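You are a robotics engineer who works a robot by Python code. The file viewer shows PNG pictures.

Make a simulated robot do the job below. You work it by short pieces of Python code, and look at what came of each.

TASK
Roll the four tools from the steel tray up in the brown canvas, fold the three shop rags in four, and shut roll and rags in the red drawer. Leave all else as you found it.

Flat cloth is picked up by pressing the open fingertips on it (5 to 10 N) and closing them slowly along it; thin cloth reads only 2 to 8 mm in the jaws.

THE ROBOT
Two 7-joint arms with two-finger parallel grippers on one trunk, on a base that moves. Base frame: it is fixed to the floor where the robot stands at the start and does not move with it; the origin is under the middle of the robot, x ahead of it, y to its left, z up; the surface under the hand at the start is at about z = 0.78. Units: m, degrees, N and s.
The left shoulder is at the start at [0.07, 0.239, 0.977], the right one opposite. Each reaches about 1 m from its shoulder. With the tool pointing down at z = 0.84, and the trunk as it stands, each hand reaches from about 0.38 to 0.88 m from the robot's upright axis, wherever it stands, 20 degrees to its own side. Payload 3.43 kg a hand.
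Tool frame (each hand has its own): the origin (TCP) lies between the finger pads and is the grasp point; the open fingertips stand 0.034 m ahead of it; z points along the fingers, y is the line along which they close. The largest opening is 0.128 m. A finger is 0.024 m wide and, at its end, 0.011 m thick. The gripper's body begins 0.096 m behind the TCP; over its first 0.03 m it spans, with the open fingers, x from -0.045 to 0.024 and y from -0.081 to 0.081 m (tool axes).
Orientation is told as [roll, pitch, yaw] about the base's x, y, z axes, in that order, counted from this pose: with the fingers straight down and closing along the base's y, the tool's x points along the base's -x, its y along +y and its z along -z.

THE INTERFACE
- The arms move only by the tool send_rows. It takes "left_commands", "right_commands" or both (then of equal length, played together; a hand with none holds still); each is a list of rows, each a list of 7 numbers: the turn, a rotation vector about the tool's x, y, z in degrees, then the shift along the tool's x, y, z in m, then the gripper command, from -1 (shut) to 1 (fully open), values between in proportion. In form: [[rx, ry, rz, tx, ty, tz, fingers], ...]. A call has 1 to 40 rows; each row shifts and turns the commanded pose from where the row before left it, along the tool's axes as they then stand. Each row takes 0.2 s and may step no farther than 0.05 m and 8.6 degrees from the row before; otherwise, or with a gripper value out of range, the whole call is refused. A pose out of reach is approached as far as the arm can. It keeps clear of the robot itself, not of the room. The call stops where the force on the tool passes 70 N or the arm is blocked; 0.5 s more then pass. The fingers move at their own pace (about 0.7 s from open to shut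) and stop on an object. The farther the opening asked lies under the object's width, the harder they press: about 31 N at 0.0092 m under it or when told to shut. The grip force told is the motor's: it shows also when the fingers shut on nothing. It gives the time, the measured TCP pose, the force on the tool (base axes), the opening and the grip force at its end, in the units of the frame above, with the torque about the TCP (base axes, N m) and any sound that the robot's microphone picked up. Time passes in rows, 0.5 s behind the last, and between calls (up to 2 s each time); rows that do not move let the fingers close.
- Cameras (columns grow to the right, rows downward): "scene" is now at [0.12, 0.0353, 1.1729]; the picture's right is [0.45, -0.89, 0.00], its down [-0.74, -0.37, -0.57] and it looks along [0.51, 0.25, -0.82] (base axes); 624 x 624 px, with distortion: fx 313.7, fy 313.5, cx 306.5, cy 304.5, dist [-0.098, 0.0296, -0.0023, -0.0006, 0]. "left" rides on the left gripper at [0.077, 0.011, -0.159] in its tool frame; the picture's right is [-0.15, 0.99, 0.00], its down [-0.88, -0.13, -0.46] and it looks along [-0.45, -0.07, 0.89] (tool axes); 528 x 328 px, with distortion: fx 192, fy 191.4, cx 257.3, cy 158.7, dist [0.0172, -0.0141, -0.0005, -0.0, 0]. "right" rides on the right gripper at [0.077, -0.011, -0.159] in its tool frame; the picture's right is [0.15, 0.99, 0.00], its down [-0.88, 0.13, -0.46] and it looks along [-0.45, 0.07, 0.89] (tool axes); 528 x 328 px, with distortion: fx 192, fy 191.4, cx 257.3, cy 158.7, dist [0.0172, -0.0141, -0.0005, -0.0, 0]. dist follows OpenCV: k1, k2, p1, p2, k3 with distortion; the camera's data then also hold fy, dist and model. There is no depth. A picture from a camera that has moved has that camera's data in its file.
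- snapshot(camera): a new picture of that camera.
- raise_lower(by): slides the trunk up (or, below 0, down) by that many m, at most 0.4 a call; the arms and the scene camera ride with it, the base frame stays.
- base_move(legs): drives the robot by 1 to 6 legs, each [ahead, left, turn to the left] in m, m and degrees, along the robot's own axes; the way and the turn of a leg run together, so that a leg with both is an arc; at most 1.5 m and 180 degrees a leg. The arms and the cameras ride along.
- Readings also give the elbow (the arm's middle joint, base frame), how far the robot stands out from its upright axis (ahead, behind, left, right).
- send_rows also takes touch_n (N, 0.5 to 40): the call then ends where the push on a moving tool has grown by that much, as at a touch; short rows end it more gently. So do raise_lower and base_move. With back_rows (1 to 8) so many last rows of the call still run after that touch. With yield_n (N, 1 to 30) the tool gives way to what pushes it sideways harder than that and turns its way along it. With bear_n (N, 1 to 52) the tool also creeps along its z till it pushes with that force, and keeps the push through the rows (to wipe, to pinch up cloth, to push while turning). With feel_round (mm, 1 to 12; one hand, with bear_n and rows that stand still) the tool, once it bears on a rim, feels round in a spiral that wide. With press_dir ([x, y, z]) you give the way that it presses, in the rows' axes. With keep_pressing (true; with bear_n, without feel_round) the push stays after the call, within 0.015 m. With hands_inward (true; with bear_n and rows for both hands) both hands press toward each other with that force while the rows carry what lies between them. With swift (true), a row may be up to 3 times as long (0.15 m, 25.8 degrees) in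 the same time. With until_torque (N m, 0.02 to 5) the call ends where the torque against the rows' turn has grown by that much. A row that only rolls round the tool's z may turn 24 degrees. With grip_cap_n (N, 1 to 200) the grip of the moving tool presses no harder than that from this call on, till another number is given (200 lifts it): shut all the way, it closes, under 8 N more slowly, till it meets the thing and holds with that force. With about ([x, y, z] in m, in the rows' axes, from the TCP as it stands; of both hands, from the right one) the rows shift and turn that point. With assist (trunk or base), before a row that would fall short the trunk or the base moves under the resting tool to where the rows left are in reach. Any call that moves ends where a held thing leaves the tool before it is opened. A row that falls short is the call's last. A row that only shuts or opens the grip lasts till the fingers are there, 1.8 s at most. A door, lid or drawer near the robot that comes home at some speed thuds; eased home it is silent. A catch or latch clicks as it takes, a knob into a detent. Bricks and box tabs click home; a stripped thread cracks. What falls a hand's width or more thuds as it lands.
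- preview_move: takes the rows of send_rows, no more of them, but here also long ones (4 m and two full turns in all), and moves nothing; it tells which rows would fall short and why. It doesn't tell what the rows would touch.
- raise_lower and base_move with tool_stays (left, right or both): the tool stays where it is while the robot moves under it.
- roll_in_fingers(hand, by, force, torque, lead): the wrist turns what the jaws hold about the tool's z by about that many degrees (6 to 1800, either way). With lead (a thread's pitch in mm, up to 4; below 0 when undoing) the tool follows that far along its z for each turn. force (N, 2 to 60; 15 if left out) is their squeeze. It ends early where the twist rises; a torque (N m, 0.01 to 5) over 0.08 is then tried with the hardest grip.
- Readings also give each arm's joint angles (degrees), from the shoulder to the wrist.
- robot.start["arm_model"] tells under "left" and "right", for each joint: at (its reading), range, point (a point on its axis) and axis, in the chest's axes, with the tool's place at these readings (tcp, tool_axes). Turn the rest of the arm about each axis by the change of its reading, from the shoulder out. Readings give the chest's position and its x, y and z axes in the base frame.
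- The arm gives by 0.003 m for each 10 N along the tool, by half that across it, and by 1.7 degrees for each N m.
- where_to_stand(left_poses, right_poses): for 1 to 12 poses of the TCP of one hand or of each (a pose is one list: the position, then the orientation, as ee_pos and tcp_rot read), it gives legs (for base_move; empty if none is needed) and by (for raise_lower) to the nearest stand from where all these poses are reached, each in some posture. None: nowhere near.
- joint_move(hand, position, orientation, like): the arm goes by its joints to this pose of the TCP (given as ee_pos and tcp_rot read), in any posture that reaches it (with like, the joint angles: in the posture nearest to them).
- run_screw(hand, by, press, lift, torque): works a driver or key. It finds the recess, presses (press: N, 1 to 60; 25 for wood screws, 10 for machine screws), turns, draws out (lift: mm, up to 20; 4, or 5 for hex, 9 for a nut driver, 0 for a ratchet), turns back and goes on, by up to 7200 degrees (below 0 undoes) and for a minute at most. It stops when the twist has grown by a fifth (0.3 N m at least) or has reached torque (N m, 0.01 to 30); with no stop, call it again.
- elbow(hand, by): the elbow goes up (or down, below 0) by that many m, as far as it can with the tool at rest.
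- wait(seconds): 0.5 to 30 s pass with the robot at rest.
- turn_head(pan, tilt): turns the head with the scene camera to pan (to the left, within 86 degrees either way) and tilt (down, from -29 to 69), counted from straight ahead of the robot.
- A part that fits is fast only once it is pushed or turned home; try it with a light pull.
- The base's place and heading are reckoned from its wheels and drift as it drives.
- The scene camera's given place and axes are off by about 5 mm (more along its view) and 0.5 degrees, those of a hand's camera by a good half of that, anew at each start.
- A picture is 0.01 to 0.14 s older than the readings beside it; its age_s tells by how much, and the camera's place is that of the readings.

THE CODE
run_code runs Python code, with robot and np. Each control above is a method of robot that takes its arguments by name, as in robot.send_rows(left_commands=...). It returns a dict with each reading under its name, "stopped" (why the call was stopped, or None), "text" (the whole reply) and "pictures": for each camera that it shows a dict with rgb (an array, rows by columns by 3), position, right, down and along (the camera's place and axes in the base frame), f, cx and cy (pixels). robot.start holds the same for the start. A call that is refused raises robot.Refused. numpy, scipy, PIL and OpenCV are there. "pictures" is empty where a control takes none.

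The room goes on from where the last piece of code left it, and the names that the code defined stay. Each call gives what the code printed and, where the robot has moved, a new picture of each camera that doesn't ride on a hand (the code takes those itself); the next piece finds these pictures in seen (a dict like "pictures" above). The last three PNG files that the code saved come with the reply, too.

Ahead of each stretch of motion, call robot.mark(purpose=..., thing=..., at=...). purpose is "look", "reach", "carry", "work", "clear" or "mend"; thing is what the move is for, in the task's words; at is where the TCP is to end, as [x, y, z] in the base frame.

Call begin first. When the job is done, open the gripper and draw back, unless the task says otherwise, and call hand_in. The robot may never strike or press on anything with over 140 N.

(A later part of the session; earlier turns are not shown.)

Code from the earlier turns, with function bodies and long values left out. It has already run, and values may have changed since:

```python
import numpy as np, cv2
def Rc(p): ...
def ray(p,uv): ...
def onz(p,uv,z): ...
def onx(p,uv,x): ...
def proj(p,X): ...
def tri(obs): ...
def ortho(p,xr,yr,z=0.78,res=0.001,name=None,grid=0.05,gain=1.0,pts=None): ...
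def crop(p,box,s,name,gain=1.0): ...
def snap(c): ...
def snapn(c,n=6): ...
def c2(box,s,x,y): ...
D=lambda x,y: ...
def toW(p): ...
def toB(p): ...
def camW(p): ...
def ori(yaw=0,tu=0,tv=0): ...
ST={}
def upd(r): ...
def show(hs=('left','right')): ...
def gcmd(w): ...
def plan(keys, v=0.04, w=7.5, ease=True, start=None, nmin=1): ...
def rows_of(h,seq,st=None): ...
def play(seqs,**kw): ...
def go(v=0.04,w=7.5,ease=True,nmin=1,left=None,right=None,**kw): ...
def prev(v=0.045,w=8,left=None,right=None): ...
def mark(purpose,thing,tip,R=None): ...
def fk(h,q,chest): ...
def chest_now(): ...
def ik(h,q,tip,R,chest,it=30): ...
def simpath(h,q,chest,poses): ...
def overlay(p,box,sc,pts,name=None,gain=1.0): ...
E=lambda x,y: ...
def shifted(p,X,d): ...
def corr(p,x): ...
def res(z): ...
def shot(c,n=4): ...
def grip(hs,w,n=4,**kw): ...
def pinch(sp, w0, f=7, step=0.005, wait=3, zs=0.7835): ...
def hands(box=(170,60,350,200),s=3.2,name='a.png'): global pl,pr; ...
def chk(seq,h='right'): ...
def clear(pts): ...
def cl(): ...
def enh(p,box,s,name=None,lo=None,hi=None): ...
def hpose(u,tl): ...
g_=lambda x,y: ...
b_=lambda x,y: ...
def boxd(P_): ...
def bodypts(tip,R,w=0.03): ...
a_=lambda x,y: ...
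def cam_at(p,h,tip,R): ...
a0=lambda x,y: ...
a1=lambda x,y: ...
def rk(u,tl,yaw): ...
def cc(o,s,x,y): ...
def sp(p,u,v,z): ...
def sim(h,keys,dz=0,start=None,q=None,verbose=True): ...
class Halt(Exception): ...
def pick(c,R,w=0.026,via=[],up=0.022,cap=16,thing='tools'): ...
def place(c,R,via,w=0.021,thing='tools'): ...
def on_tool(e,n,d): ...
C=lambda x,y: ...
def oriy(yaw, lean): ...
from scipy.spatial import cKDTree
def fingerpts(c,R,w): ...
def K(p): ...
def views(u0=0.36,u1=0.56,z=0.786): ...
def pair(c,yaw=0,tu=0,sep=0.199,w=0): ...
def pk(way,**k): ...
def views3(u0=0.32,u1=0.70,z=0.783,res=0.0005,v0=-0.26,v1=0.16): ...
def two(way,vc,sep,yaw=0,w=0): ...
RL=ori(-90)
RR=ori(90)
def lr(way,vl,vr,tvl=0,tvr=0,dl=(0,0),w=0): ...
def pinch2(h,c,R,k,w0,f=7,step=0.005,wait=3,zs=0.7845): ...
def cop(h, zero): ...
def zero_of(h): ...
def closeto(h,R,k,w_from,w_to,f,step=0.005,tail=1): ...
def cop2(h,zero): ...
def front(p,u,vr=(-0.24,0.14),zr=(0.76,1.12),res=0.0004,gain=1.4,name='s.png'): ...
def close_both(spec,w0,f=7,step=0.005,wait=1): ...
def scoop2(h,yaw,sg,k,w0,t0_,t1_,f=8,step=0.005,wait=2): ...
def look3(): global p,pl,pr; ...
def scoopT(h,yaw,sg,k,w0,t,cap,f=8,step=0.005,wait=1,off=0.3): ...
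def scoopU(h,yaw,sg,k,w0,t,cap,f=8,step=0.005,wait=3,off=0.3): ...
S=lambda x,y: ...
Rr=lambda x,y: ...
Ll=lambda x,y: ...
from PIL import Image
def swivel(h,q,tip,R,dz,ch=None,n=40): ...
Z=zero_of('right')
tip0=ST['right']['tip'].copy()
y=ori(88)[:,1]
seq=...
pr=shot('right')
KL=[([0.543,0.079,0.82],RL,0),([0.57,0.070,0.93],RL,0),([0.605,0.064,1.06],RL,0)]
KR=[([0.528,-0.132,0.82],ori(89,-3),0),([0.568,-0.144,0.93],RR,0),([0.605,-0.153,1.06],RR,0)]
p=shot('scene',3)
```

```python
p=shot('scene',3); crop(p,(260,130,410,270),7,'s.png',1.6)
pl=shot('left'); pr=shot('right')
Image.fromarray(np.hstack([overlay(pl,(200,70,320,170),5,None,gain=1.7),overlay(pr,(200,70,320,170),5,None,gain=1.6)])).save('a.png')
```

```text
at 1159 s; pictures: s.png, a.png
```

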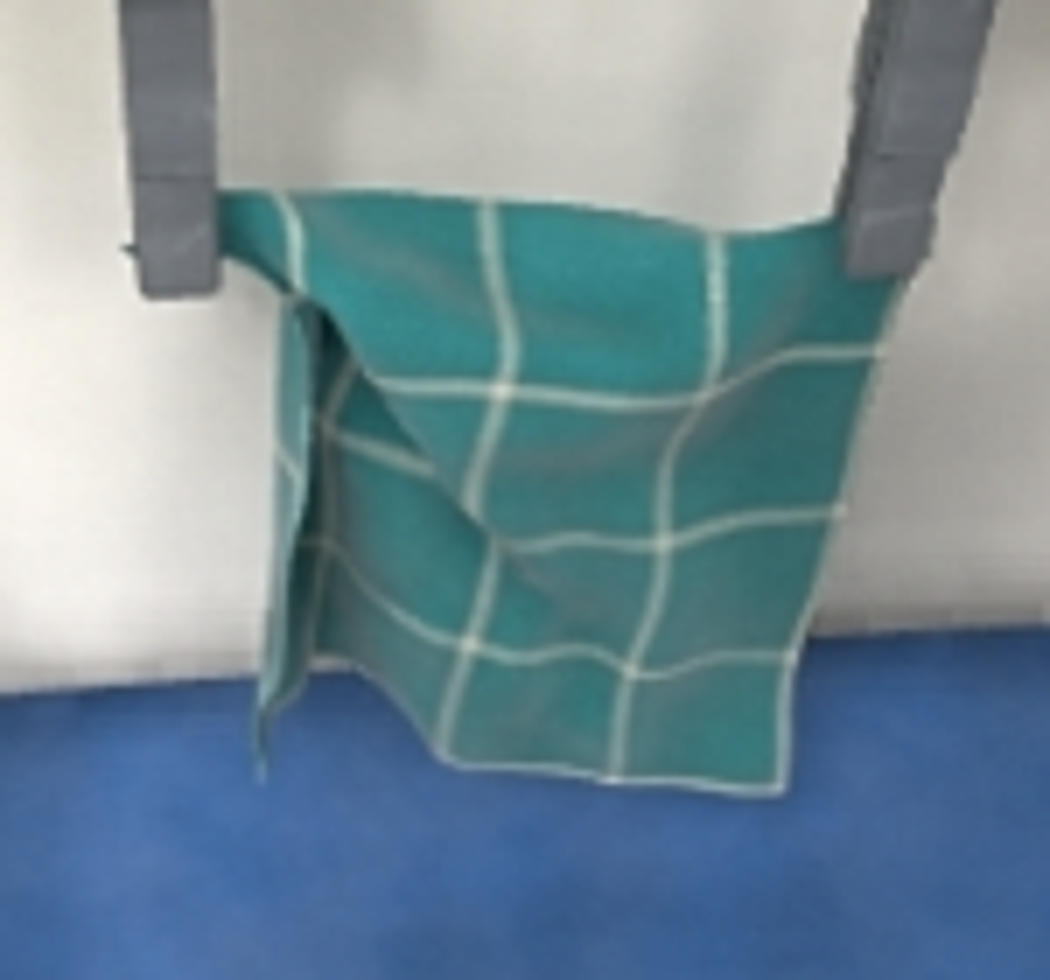

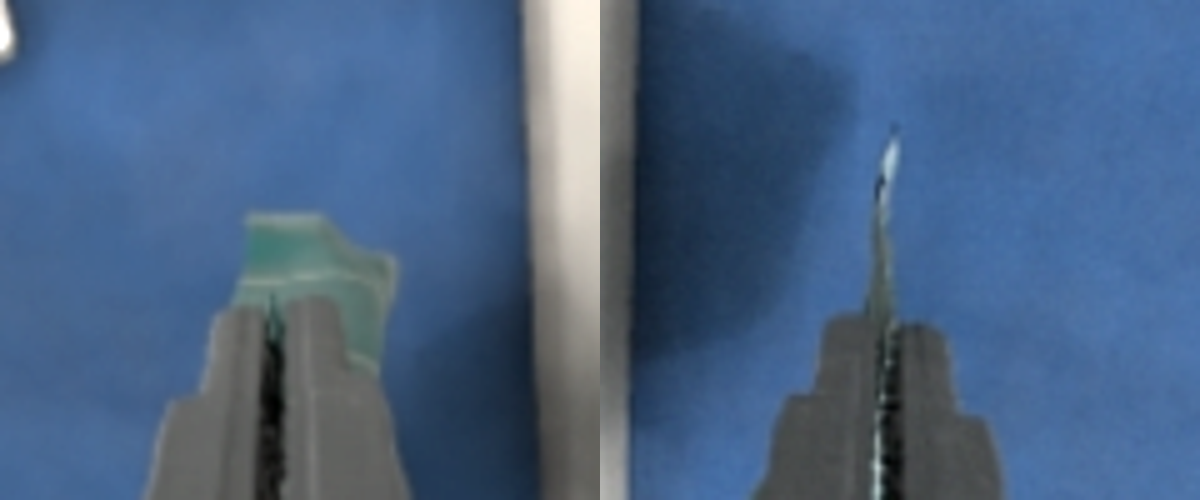

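```python
KL=[([0.612,0.066,1.045],ori(-90,0,16),0)]
KR=[([0.612,-0.149,1.09],ori(90,0,2),0)]
print(cKDTree(bodypts(np.array(KL[0][0]),KL[0][1],0.01)).query(bodypts(np.array(KR[0][0]),KR[0][1],0.01))[0].min())
sim('right',KR); sim('left',KL); prev(left=KL,right=KR)
```

```text
0.03370351114387555
right [ 0.612 -0.149  1.09 ] clear 0.048 err 0.000 [  88.   31.  -72.   72.   84. -104.  -49.] [ 0.34 -0.35  1.28]
left [0.612 0.066 1.045] clear 0.048 err 0.000 [  91.   -8.  -88.   43.   79. -104.  -41.] [0.37 0.23 1.29]
2 rows: every row is in reach
at 1159 s; pictures: scene
```

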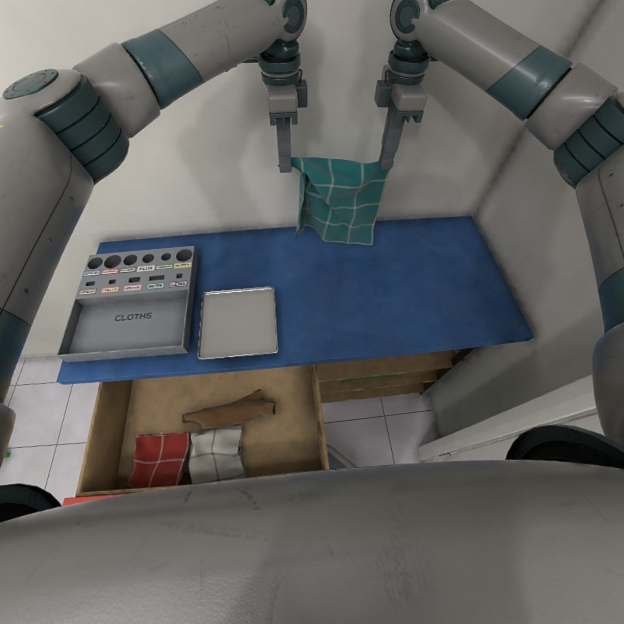

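```python
KR=[([0.612,-0.153,1.09],ori(90,0,2),0)]
mark('work','teal shop rag',KL[0][0],KL[0][1])
go(left=KL,right=KR,v=0.015,w=4); show(['left','right']); cl()
p=shot('scene',1); front(p,0.612)
pl=shot('left',1); pr=shot('right',1)
Image.fromarray(np.hstack([overlay(pl,(200,70,320,170),5,None,gain=1.7),overlay(pr,(200,70,320,170),5,None,gain=1.6)])).save('a.png')
```

```text
t 1160.9 stopped None
left tip [0.612  0.066  1.0452] rpy [  0.1  15.8 -90. ] F [0.3 0.3 0.1] w 0.003 gf 9.5 q [91.3, -7.9, -87.5, 44.2, 79.0, -104.6, -39.6] el [0.37 0.24 1.3 ]
right tip [ 0.6118 -0.1532  1.0895] rpy [ 0.  -1.8 89.9] F [0.7 0.  0.5] w 0.003 gf 3.9 q [87.7, 31.6, -71.9, 73.0, 84.2, -104.1, -49.1] el [ 0.34 -0.35  1.28]
  > left joints allow a turn about the tool's z of: [130.0, -220.0]
  > right joints allow a turn about the tool's z of: [220.0, -120.0]
clear now 0.051 stands out [0.79, 0.3, 0.3, 0.52] chest [-0.1108  0.0862  1.2829]
at 1161 s; pictures: scene, s.png, a.png
```

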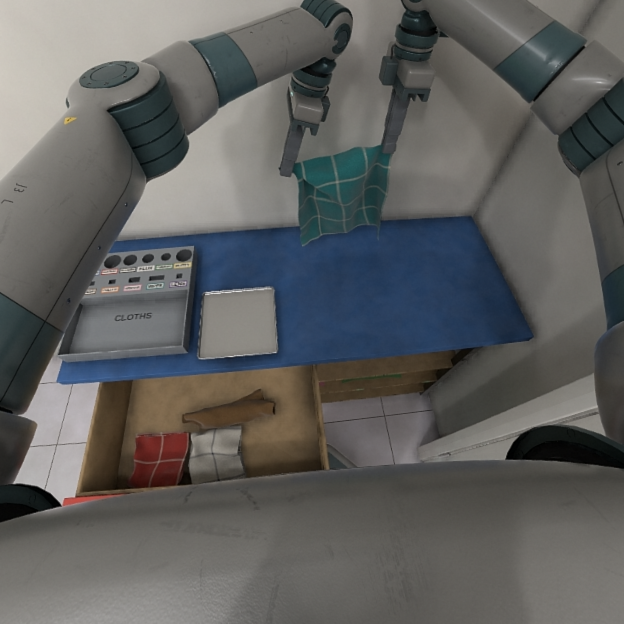

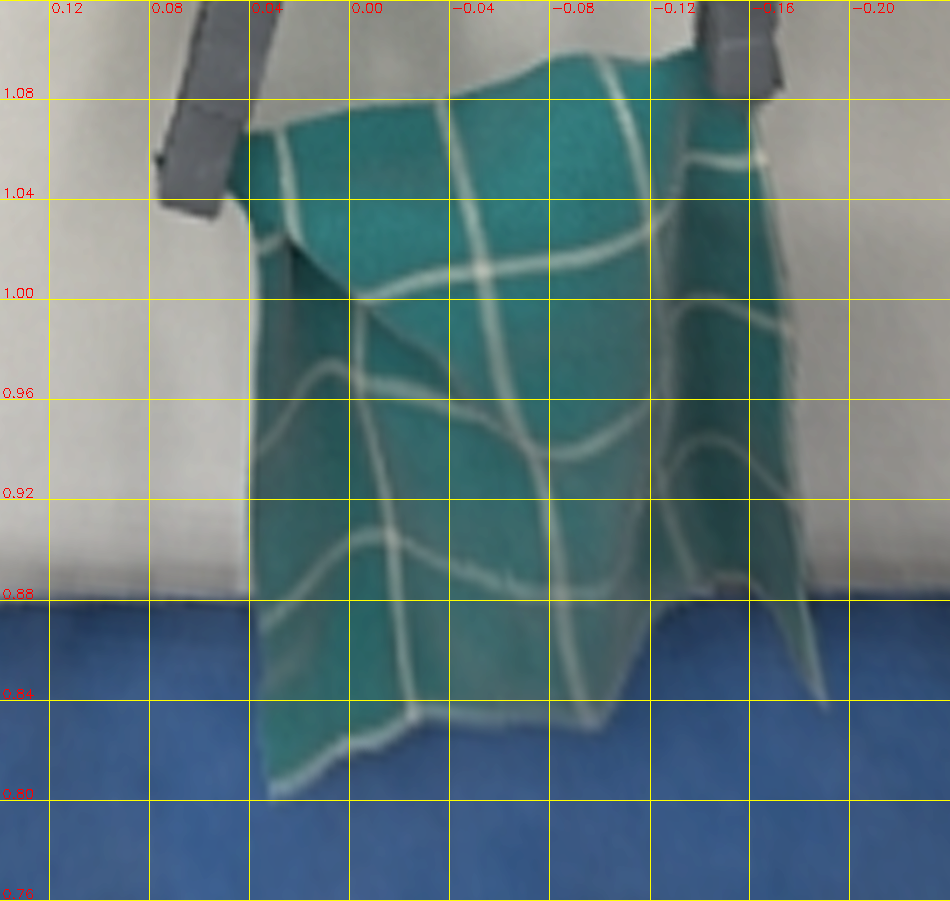

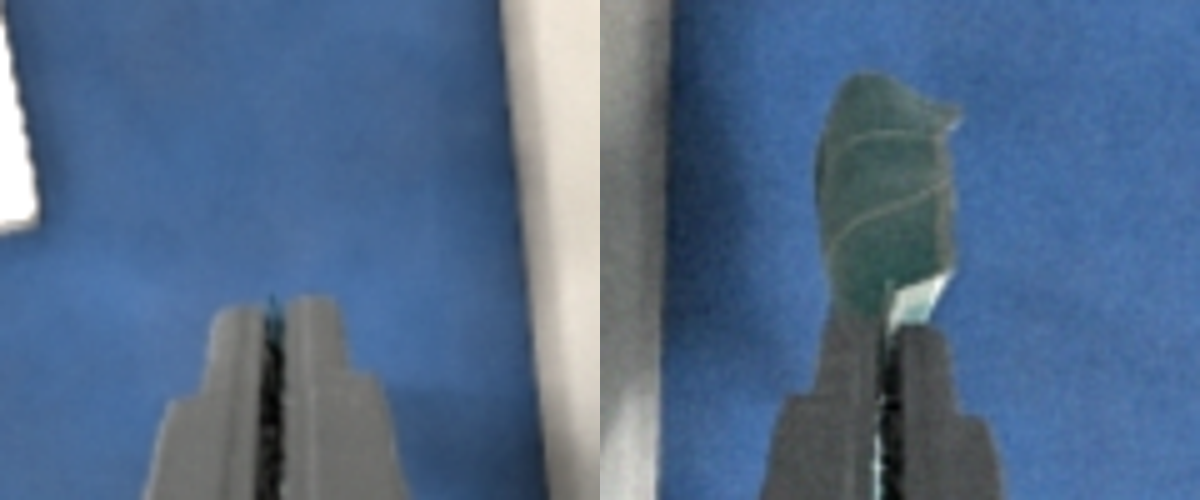

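```python
way=[(0.622,1.04,0),(0.622,1.003,0),(0.575,0.988,-2),(0.50,0.93,-9),(0.43,0.862,-16),(0.392,0.818,-19),(0.362,0.803,-20)]
off=[(0,0.011),(0,0.011),(0.001,0.010),(0.005,0.008),(0.006,0.005),(0.007,0.002),(0.008,0)]
KL=[([u+du,0.068,z-dz-0.004*(z>0.85)],ori(-90,0,16),0) for (u,z,tu),(du,dz) in zip(way,off)]
KR=[([u-du,-0.156,z+dz],ori(90,tu,0),0) for (u,z,tu),(du,dz) in zip(way,off)]
sim('right',KR); prev(left=KL,right=KR)
for a,b in zip(KL,KR): print(round(cKDTree(bodypts(np.array(a[0]),a[1],0.01)).query(bodypts(np.array(b[0]),b[1],0.01))[0].min(),3),end=' ')
```

```text
right [ 0.622 -0.156  1.051] clear 0.038 err 0.000 [  85.   30.  -74.   70.   81. -101.  -51.] [ 0.34 -0.34  1.26]
right [ 0.622 -0.156  1.014] clear 0.038 err 0.000 [ 83.  30. -75.  70.  80. -99. -51.] [ 0.34 -0.34  1.24]
right [ 0.574 -0.156  0.998] clear 0.057 err 0.000 [  80.   35.  -74.   81.   81. -100.  -45.] [ 0.32 -0.37  1.22]
right [ 0.495 -0.156  0.938] clear 0.062 err 0.000 [  73.   39.  -76.   91.   84. -100.  -38.] [ 0.3  -0.4   1.19]
right [ 0.424 -0.156  0.867] clear 0.043 err 0.000 [ 66.  41. -78.  96.  85. -97. -35.] [ 0.28 -0.41  1.15]
right [ 0.385 -0.156  0.82 ] clear 0.034 err 0.000 [ 61.  42. -80.  98.  83. -95. -34.] [ 0.26 -0.41  1.12]
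right [ 0.354 -0.156  0.803] clear 0.022 err 0.000 [ 59.  43. -81. 102.  82. -93. -32.] [ 0.25 -0.42  1.11]
10 rows: every row is in reach
0.034 0.034 0.034 0.042 0.052 0.057 0.059
at 1163 s; pictures: scene
```

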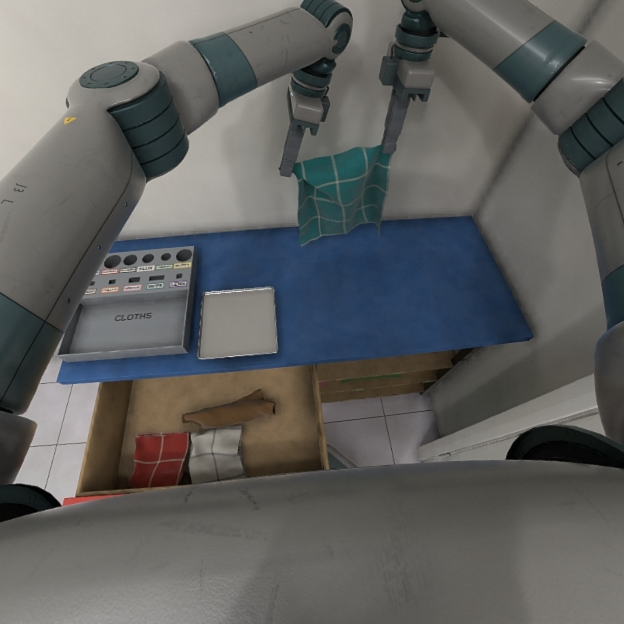

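```python
KR[-1]=(KR[-1][0],ori(90,-23,0),0); KR[-2]=(KR[-2][0],ori(90,-21,0),0)
for i,tv in zip(range(3,7),(15,12,9,7)): KL[i]=(KL[i][0],ori(-90,0,tv),0)
mark('carry','teal shop rag',KL[-1][0],KL[-1][1])
go(left=KL,right=KR,v=0.022); show(['left','right']); cl()
p=shot('scene',3); pl=shot('left'); pr=shot('right'); views3(0.30,0.68,0.783,0.0005,-0.26,0.16)
```

```text
t 1168.0 stopped None
left tip [0.3689 0.0672 0.8032] rpy [ -0.1   6.9 -89.9] F [ 0.4 -0.  -0.1] w 0.003 gf 9.2 q [67.8, 9.7, -96.0, 99.6, 66.8, -91.3, 1.9] el [0.35 0.37 1.12]
right tip [ 0.3545 -0.1556  0.8023] rpy [23.  -0.3 89.9] F [1.1 0.3 1.3] w 0.003 gf 4.4 q [59.4, 42.6, -81.1, 98.8, 85.0, -94.1, -34.1] el [ 0.25 -0.42  1.12]
  > left joints allow a turn about the tool's z of: [180.0, -180.0]
  > right joints allow a turn about the tool's z of: [210.0, -130.0]
clear now 0.026 stands out [0.64, 0.3, 0.34, 0.58] chest [-0.112   0.0865  1.2836]
at 1168 s; pictures: scene, s.png, a.png
```

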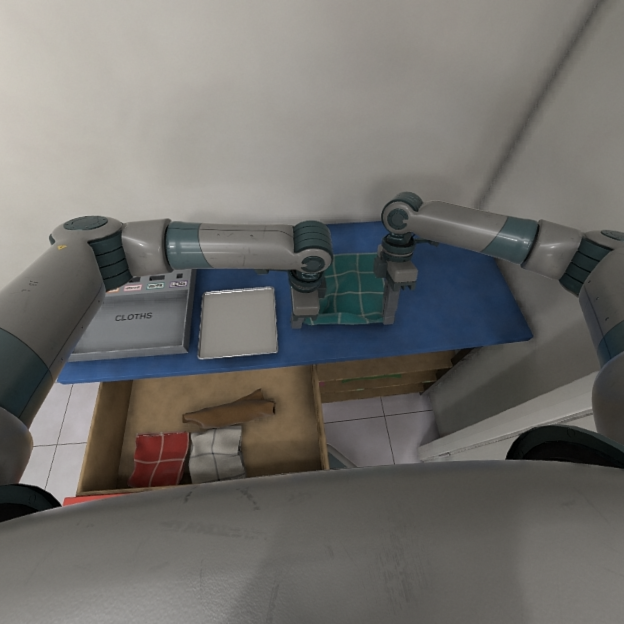

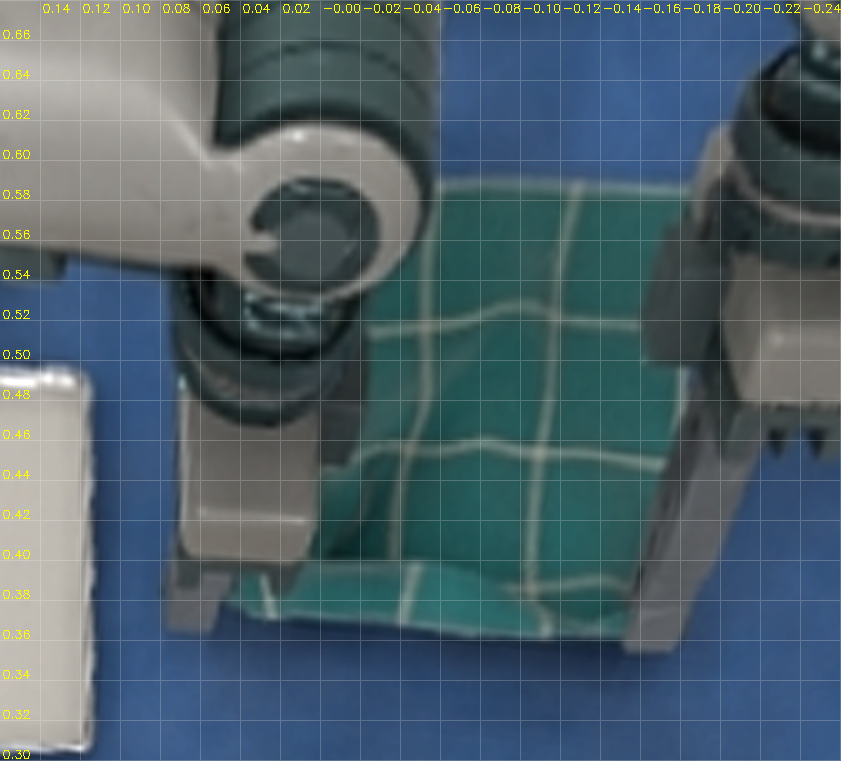

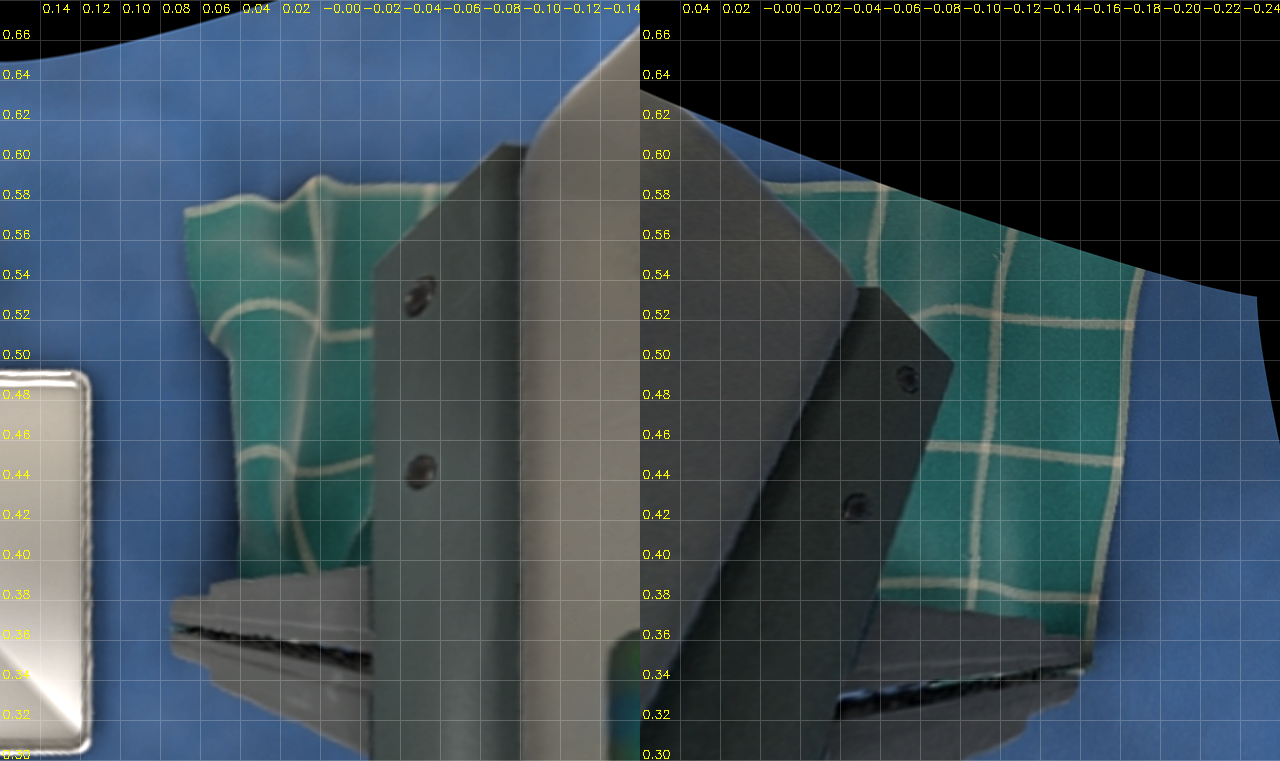

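```python
mark('clear','teal shop rag',[0.345,0.07,0.83],RL)
go(left=[([0.358,0.070,0.794],ori(-90,0,4),0.0),([0.350,0.072,0.794],ori(-90,0,3),0.022),([0.338,0.074,0.797],ori(-90,0,2),0.024)],
   right=[([0.351,-0.154,0.796],ori(90,-24),0.0),([0.348,-0.153,0.796],ori(90,-25),0.022),([0.342,-0.152,0.799],ori(90,-26),0.024)],v=0.008)
show(['left','right']); cl()
KL=[([0.338,0.074,0.835],RL,0.026),([0.45,0.065,0.86],RL,0.04),([0.555,0.052,0.835],ori(-90,-2),0.045)]
KR=[([0.352,-0.153,0.835],ori(90,-25),0.026),([0.46,-0.165,0.86],ori(90,-13),0.04),([0.563,-0.175,0.835],ori(87,-1.75),0.045)]
sim('right',KR)
```

```text
t 1169.9 stopped None
left tip [0.3383 0.0739 0.7968] rpy [ -0.2   2.3 -89.9] F [0.6 0.3 0.1] w 0.0228 gf 0.0 q [65.4, 13.8, -95.8, 107.0, 63.9, -88.6, 5.1] el [0.33 0.4  1.1 ]
right tip [ 0.3417 -0.1521  0.7988] rpy [25.7  0.  90. ] F [ 0.5 -0.6  1.1] w 0.0228 gf 0.0 q [58.7, 41.9, -81.4, 98.1, 86.5, -95.3, -33.9] el [ 0.25 -0.41  1.11]
  > left joints allow a turn about the tool's z of: [190.0, -180.0]
  > right joints allow a turn about the tool's z of: [200.0, -130.0]
clear now 0.029 stands out [0.64, 0.3, 0.37, 0.58] chest [-0.1122  0.0867  1.2836]
right [ 0.352 -0.153  0.835] clear 0.032 err 0.000 [ 62.  42. -80.  99.  89. -98. -33.] [ 0.26 -0.42  1.13]
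right [ 0.46  -0.165  0.86 ] clear 0.037 err 0.000 [ 67.  40. -78.  91.  82. -95. -40.] [ 0.28 -0.4   1.15]
right [ 0.563 -0.175  0.835] clear 0.056 err 0.000 [ 67.  35. -78.  77.  73. -86. -46.] [ 0.3  -0.37  1.15]
at 1170 s; pictures: scene
```

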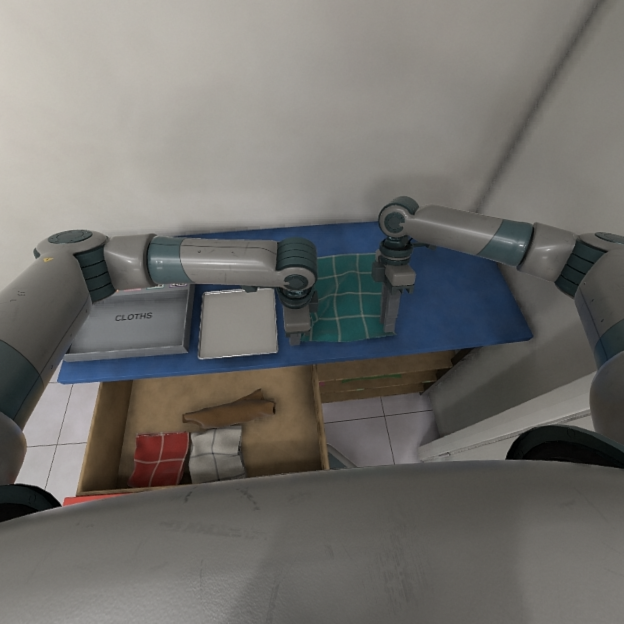

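```python
mark('reach','teal shop rag',[0.555,0.052,0.785],RL)
go(left=KL,right=KR,v=0.035); show(['left','right']); cl()
p=shot('scene',3); pl=shot('left'); pr=shot('right'); views3(0.29,0.66,0.783,0.0005,-0.26,0.16)
a=ortho(pl,(0.48,0.62),(-0.02,0.12),z=0.782,res=0.00025,grid=0.02,gain=1.5); b=ortho(pr,(0.48,0.62),(-0.24,-0.10),z=0.782,res=0.00025,grid=0.02,gain=1.5)
Image.fromarray(np.hstack([a,b[:a.shape[0]]])).save('b.png')
```

```text
t 1172.5 stopped None
left tip [0.5545 0.0522 0.8359] rpy [ -1.6  -0.1 -89.9] F [-0.1  0.4  0. ] w 0.046 gf 0.0 q [72.8, 3.8, -87.8, 63.4, 75.4, -83.8, -30.3] el [0.36 0.33 1.16]
right tip [ 0.5631 -0.1739  0.8353] rpy [ 1.9  0.3 87.1] F [ 0.4 -0.5  1.5] w 0.0456 gf 0.1 q [68.0, 35.6, -79.1, 78.2, 74.0, -85.7, -45.1] el [ 0.3  -0.37  1.15]
  > left joints allow a turn about the tool's z of: [140.0, -210.0]
  > right joints allow a turn about the tool's z of: [240.0, -120.0]
clear now 0.074 stands out [0.75, 0.3, 0.31, 0.54] chest [-0.1113  0.0865  1.2831]
at 1173 s; pictures: scene, s.png, a.png, b.png
```

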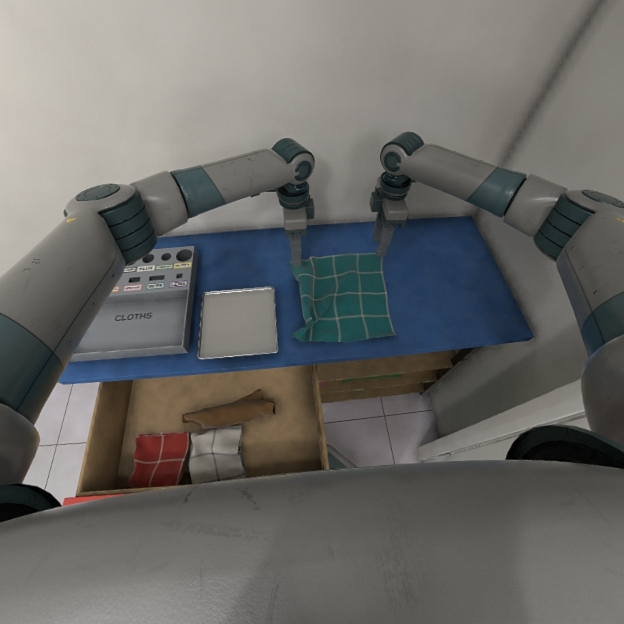

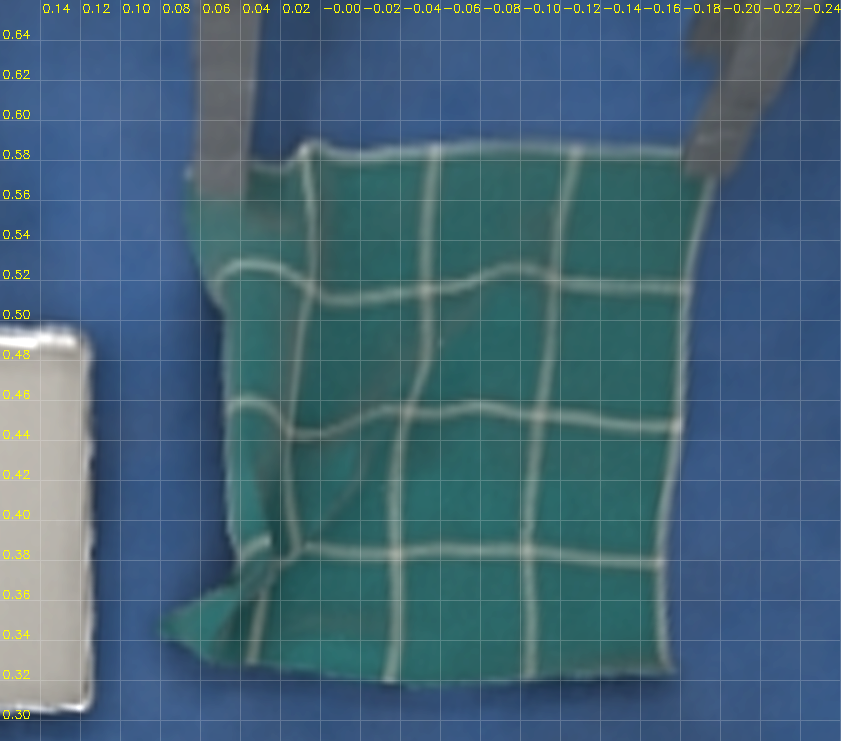

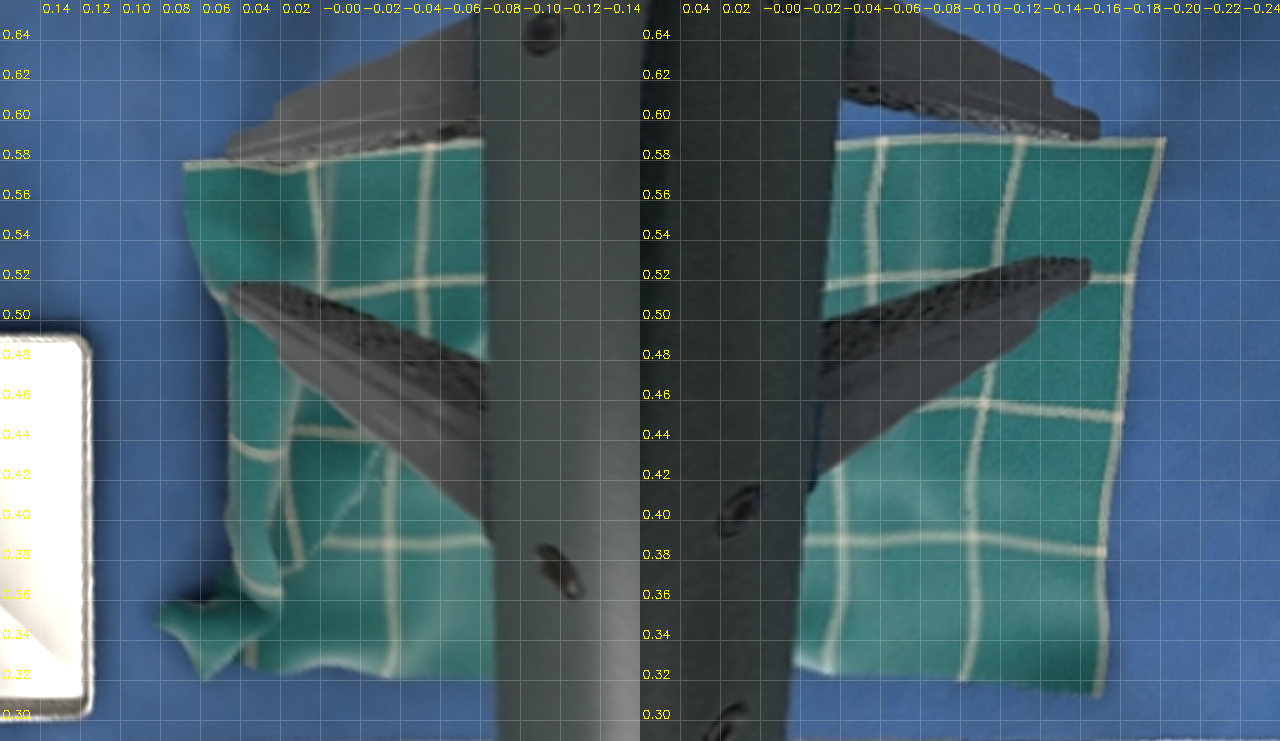

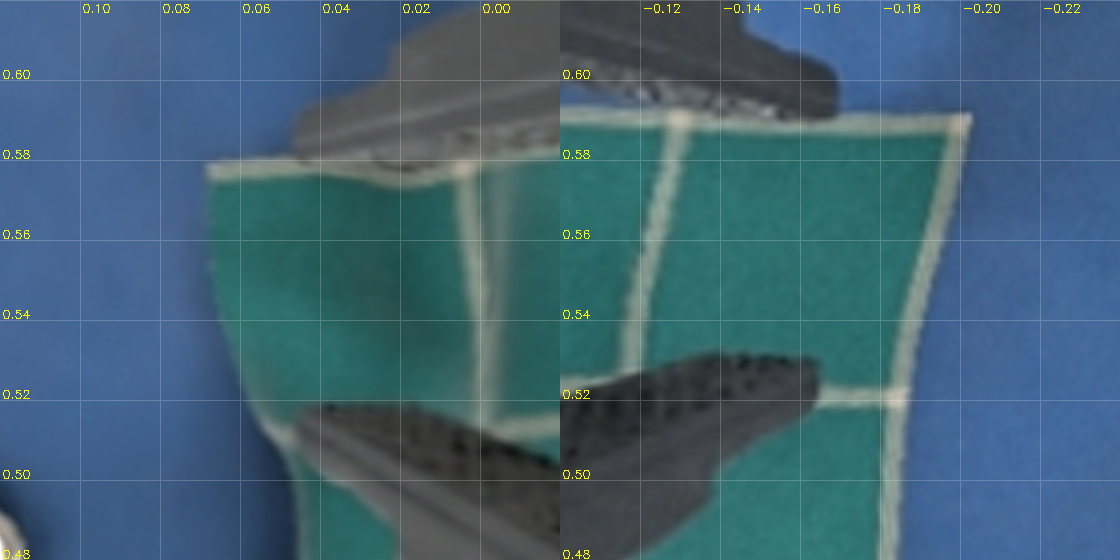

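```python
RLc=ori(-89,-2.0); RRc=ori(89,-1.6)
TL=np.array([0.5622,0.0505,0.7835]); TR=np.array([0.573,-0.179,0.7835])
mark('reach','teal shop rag',TL,RLc)
go(left=[(TL+[0,0,0.006],RLc,0.045)],right=[(TR+[0,0,0.006],RRc,0.045)],v=0.016)
ZL=zero_of('left'); ZR=zero_of('right')
play({'left':[(TL+[0,0,0.003],RLc,0.045)]+[(TL,RLc,0.045)]*4,'right':[(TR+[0,0,0.003],RRc,0.045)]+[(TR,RRc,0.045)]*4},bear_n=7); show(['left','right'])
print(cop2('left',ZL),cop2('right',ZR))
hands()
a=ortho(pl,(0.48,0.62),(-0.02,0.12),z=0.782,res=0.00025,grid=0.02,gain=1.5); b=ortho(pr,(0.48,0.62),(-0.24,-0.10),z=0.782,res=0.00025,grid=0.02,gain=1.5)
Image.fromarray(np.hstack([a,b[:a.shape[0]]])).save('b.png')
```

```text
t 1175.4 stopped None
left tip [0.5622 0.0507 0.7808] rpy [ -1.7   0.  -88.9] F [-1.8  0.4  7.2] w 0.046 gf 0.1 q [69.3, 0.4, -89.7, 53.8, 74.2, -78.9, -34.4] el [0.35 0.3  1.13]
right tip [ 0.5725 -0.1786  0.7808] rpy [ 1.5  0.1 89.1] F [-2.   0.   8.1] w 0.0456 gf 1.1 q [64.4, 32.9, -79.6, 70.6, 71.8, -80.5, -51.3] el [ 0.3  -0.35  1.13]
  > left joints allow a turn about the tool's z of: [130.0, -210.0]
  > right joints allow a turn about the tool's z of: [280.0, -120.0]
(0.0103, array([-1.9,  0.3,  6.8])) (0.0027, array([-2. , -0.2,  7.3]))
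at 1175 s; pictures: scene, a.png, b.png
```

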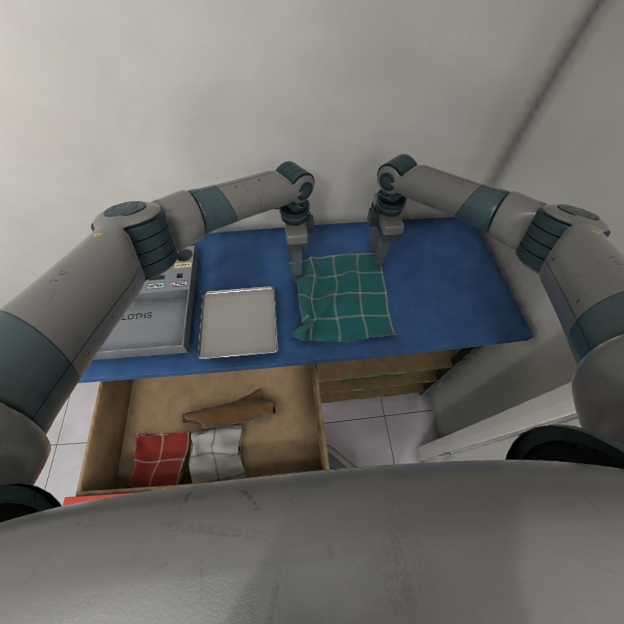

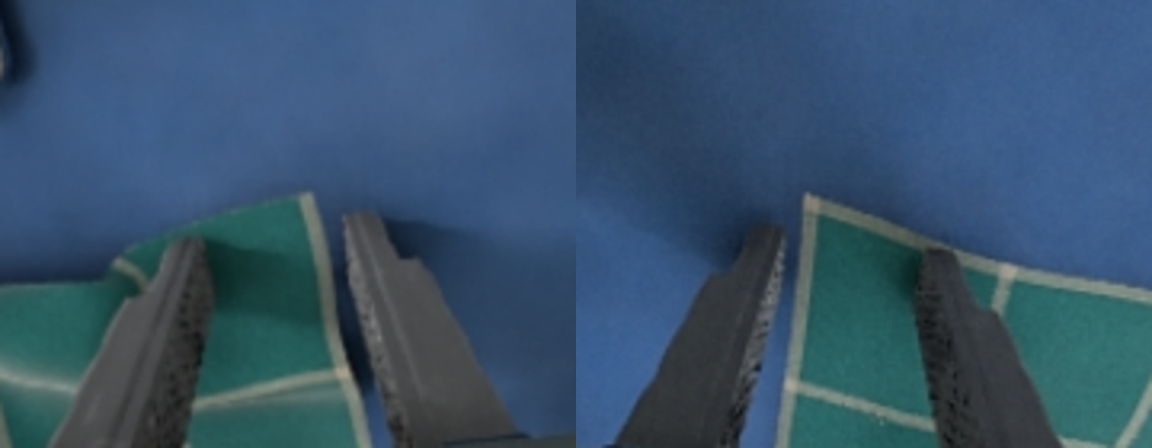

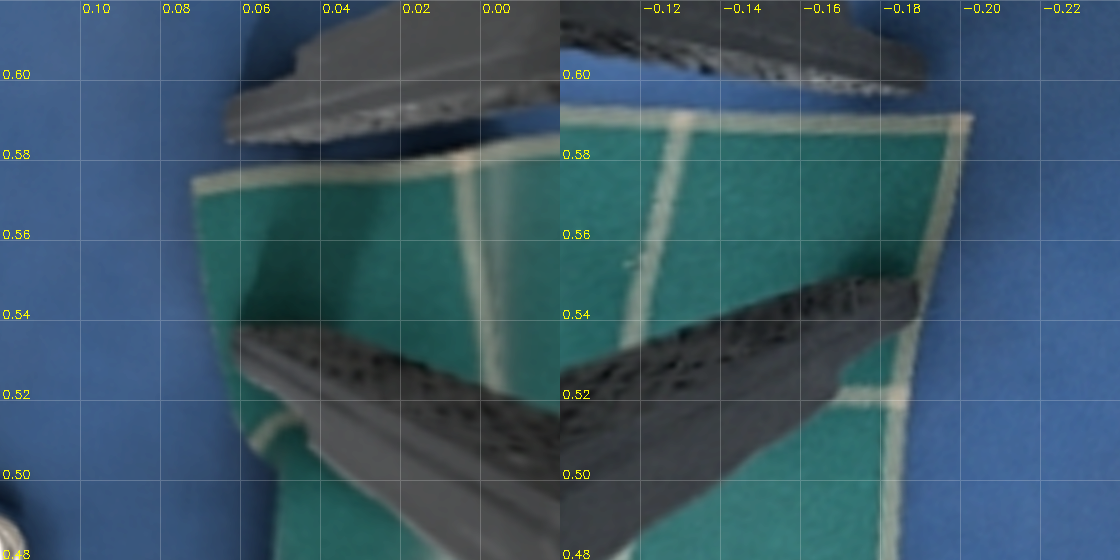

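```python
mark('work','teal shop rag',[0.543,0.0505,0.781],RLc)
close_both({'left':(ori(-89,-2.0),-1),'right':(ori(89,-1.7),1)},0.045)
hands()
```

```text
t 1182.8 stopped None
left tip [0.5449 0.0503 0.7812] rpy [ -1.8  -0.2 -89.3] F [ 5.  -0.4  7.4] w 0.0027 gf 12.8 q [68.9, 2.6, -89.7, 60.0, 73.3, -79.5, -30.8] el [0.35 0.32 1.13]
right tip [ 0.5554 -0.1783  0.7813] rpy [ 1.5 -0.3 88.9] F [2.7 0.3 6.8] w 0.0027 gf 31.3 q [63.5, 35.2, -79.4, 75.8, 71.4, -80.7, -48.5] el [ 0.29 -0.37  1.12]
  > left joints allow a turn about the tool's z of: [140.0, -210.0]
  > right joints allow a turn about the tool's z of: [280.0, -120.0]
at 1183 s; pictures: scene, a.png
```

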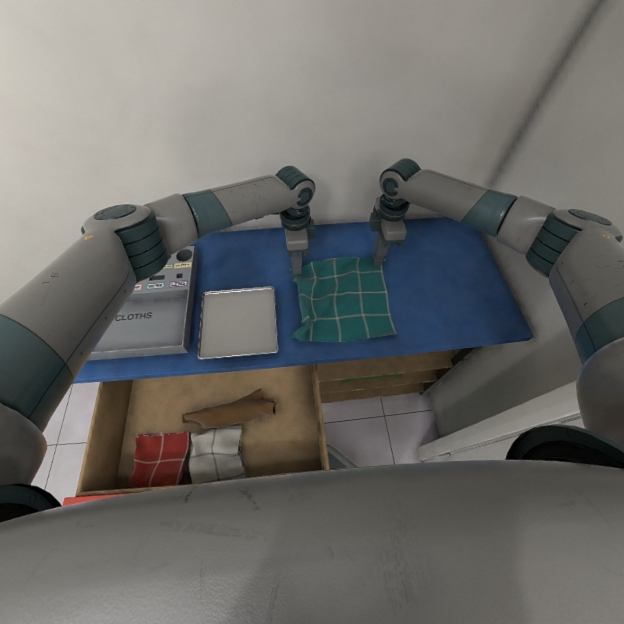

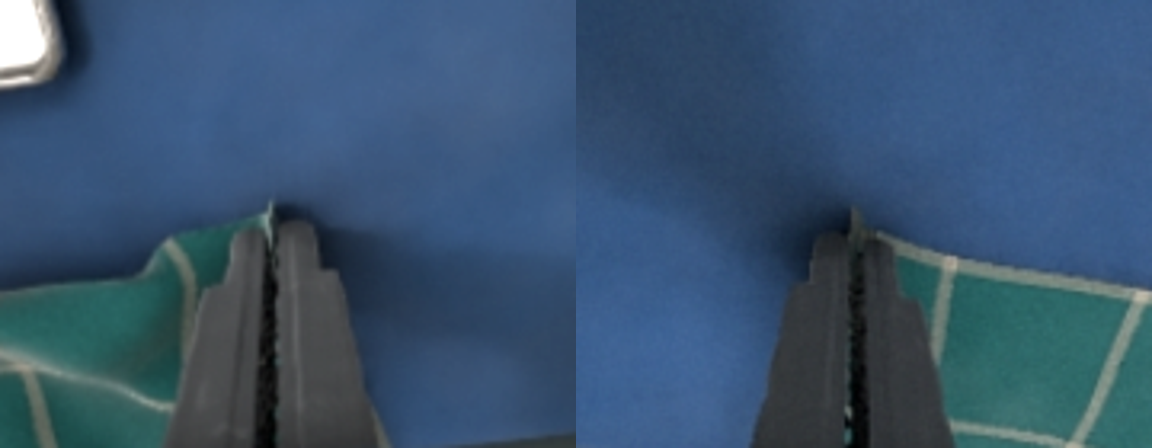

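```python
mark('work','teal shop rag',[0.605,0.068,1.06],RL)
KL=[([0.545,0.052,0.82],ori(-90,-1),0),([0.565,0.060,0.93],RL,0),([0.605,0.068,1.06],RL,0)]
KR=[([0.552,-0.177,0.82],ori(90,-1),0),([0.566,-0.170,0.93],RR,0),([0.605,-0.163,1.06],RR,0)]
go(left=KL,right=KR,v=0.028); show(['left','right']); cl()
p=shot('scene',1); front(p,0.605)
pl=shot('left',1); pr=shot('right',1)
Image.fromarray(np.hstack([overlay(pl,(200,70,320,170),5,None,gain=1.7),overlay(pr,(200,70,320,170),5,None,gain=1.6)])).save('a.png')
```

```text
t 1185.7 stopped None
left tip [0.6046 0.0674 1.056 ] rpy [ -0.6   0.  -89.9] F [ 0.3  0.2 -0.3] w 0.0027 gf 12.5 q [89.4, 3.2, -80.2, 58.6, 84.7, -98.1, -35.3] el [0.38 0.32 1.29]
right tip [ 0.6035 -0.1627  1.0571] rpy [ 0.   0.  89.9] F [-0.2 -0.5  0.6] w 0.0027 gf 30.8 q [84.6, 33.1, -72.5, 76.4, 81.7, -102.8, -48.0] el [ 0.33 -0.36  1.26]
  > left joints allow a turn about the tool's z of: [130.0, -210.0]
  > right joints allow a turn about the tool's z of: [220.0, -120.0]
clear now 0.060 stands out [0.79, 0.3, 0.31, 0.53] chest [-0.1108  0.0865  1.2852]
at 1186 s; pictures: scene, s.png, a.png
```

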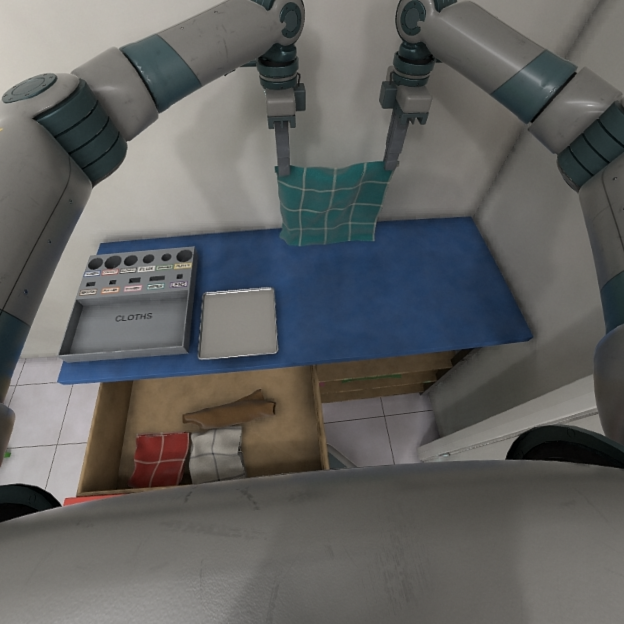

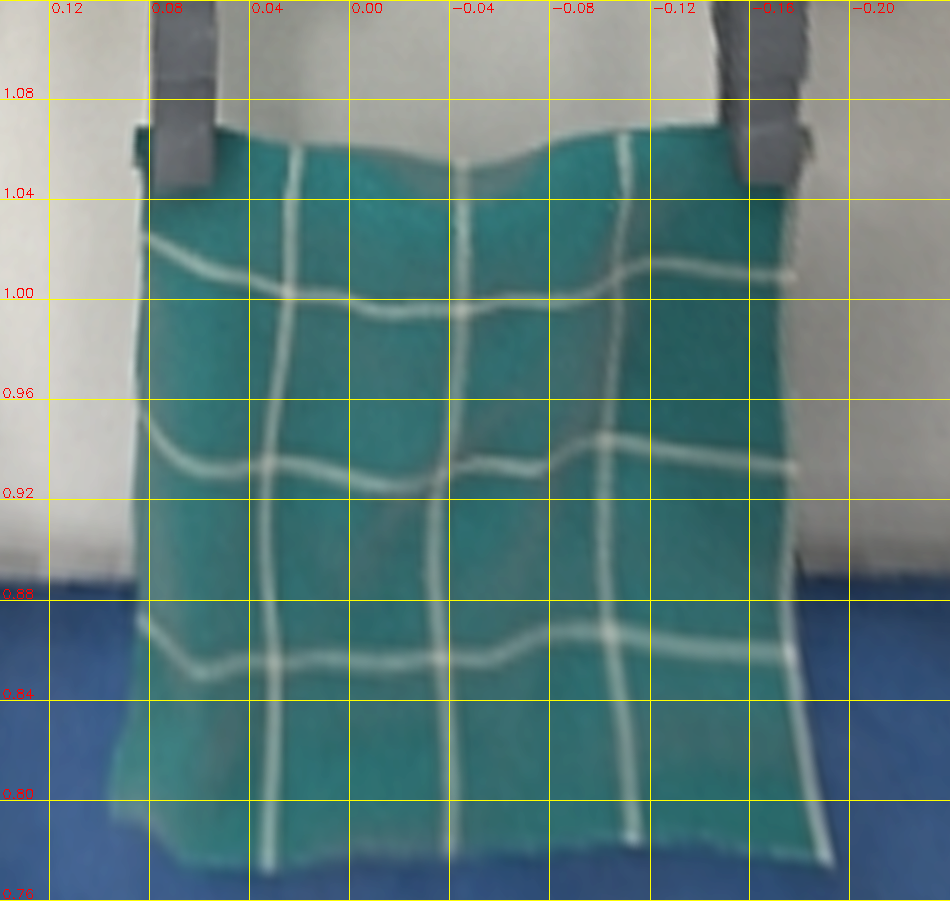

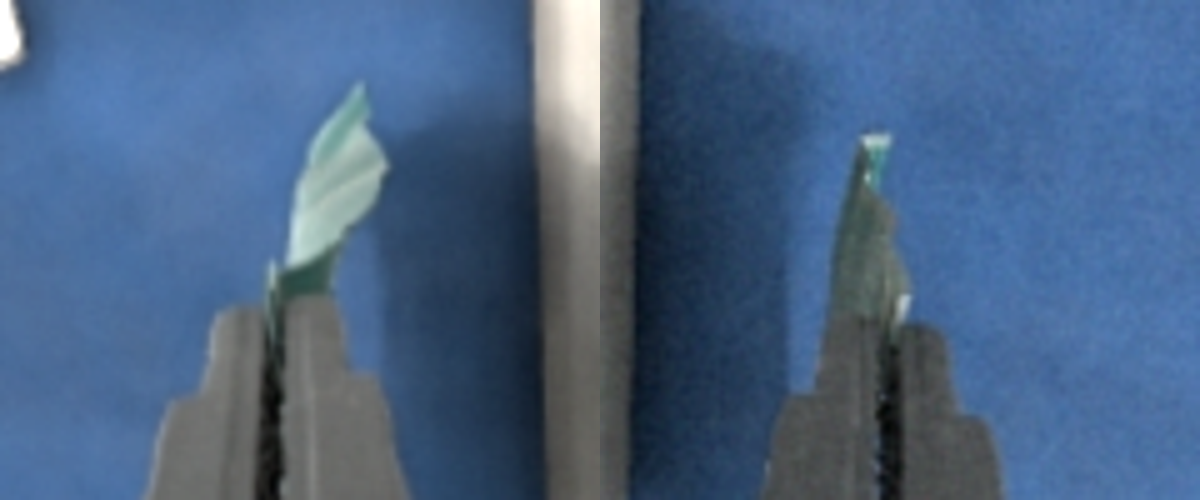

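```python
KK=lr([(0.612,1.04),(0.578,1.014),(0.502,0.951,-2),(0.437,0.89,-7)],0.072,-0.160)
sim('right',KK['right'])
mark('work','teal shop rag',KK['left'][-1][0],RL)
go(v=0.02,**KK); show(['left','right']); cl()
p=shot('scene',3); pl=shot('left'); pr=shot('right'); views3(0.32,0.68,0.782,0.0005,-0.26,0.16)
```

```text
right [ 0.612 -0.16   1.04 ] clear 0.048 err 0.000 [  84.   32.  -73.   73.   81. -101.  -50.] [ 0.34 -0.35  1.25]
right [ 0.578 -0.16   1.014] clear 0.065 err 0.000 [  80.   35.  -73.   83.   80. -100.  -44.] [ 0.32 -0.37  1.23]
right [ 0.502 -0.16   0.951] clear 0.047 err 0.000 [ 73.  42. -74.  97.  80. -97. -36.] [ 0.29 -0.41  1.19]
right [ 0.437 -0.16   0.89 ] clear 0.027 err 0.000 [ 67.  44. -77. 104.  79. -95. -32.] [ 0.26 -0.43  1.16]
t 1189.5 stopped None
left tip [0.4371 0.0727 0.8891] rpy [ -6.8   0.3 -89.9] F [0.4 0.2 0.1] w 0.0027 gf 12.6 q [73.4, 12.8, -85.7, 91.0, 80.2, -92.5, -12.5] el [0.36 0.39 1.16]
right tip [ 0.437  -0.1602  0.8893] rpy [ 6.9 -0.1 90. ] F [ 0.9 -0.3  1.2] w 0.0027 gf 31.3 q [66.9, 44.8, -76.3, 104.5, 79.3, -94.6, -31.8] el [ 0.26 -0.43  1.16]
  > left joints allow a turn about the tool's z of: [160.0, -190.0]
  > right joints allow a turn about the tool's z of: [210.0, -140.0]
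clear now 0.024 stands out [0.64, 0.3, 0.37, 0.6] chest [-0.1119  0.0866  1.2835]
at 1190 s; pictures: scene, s.png, a.png
```

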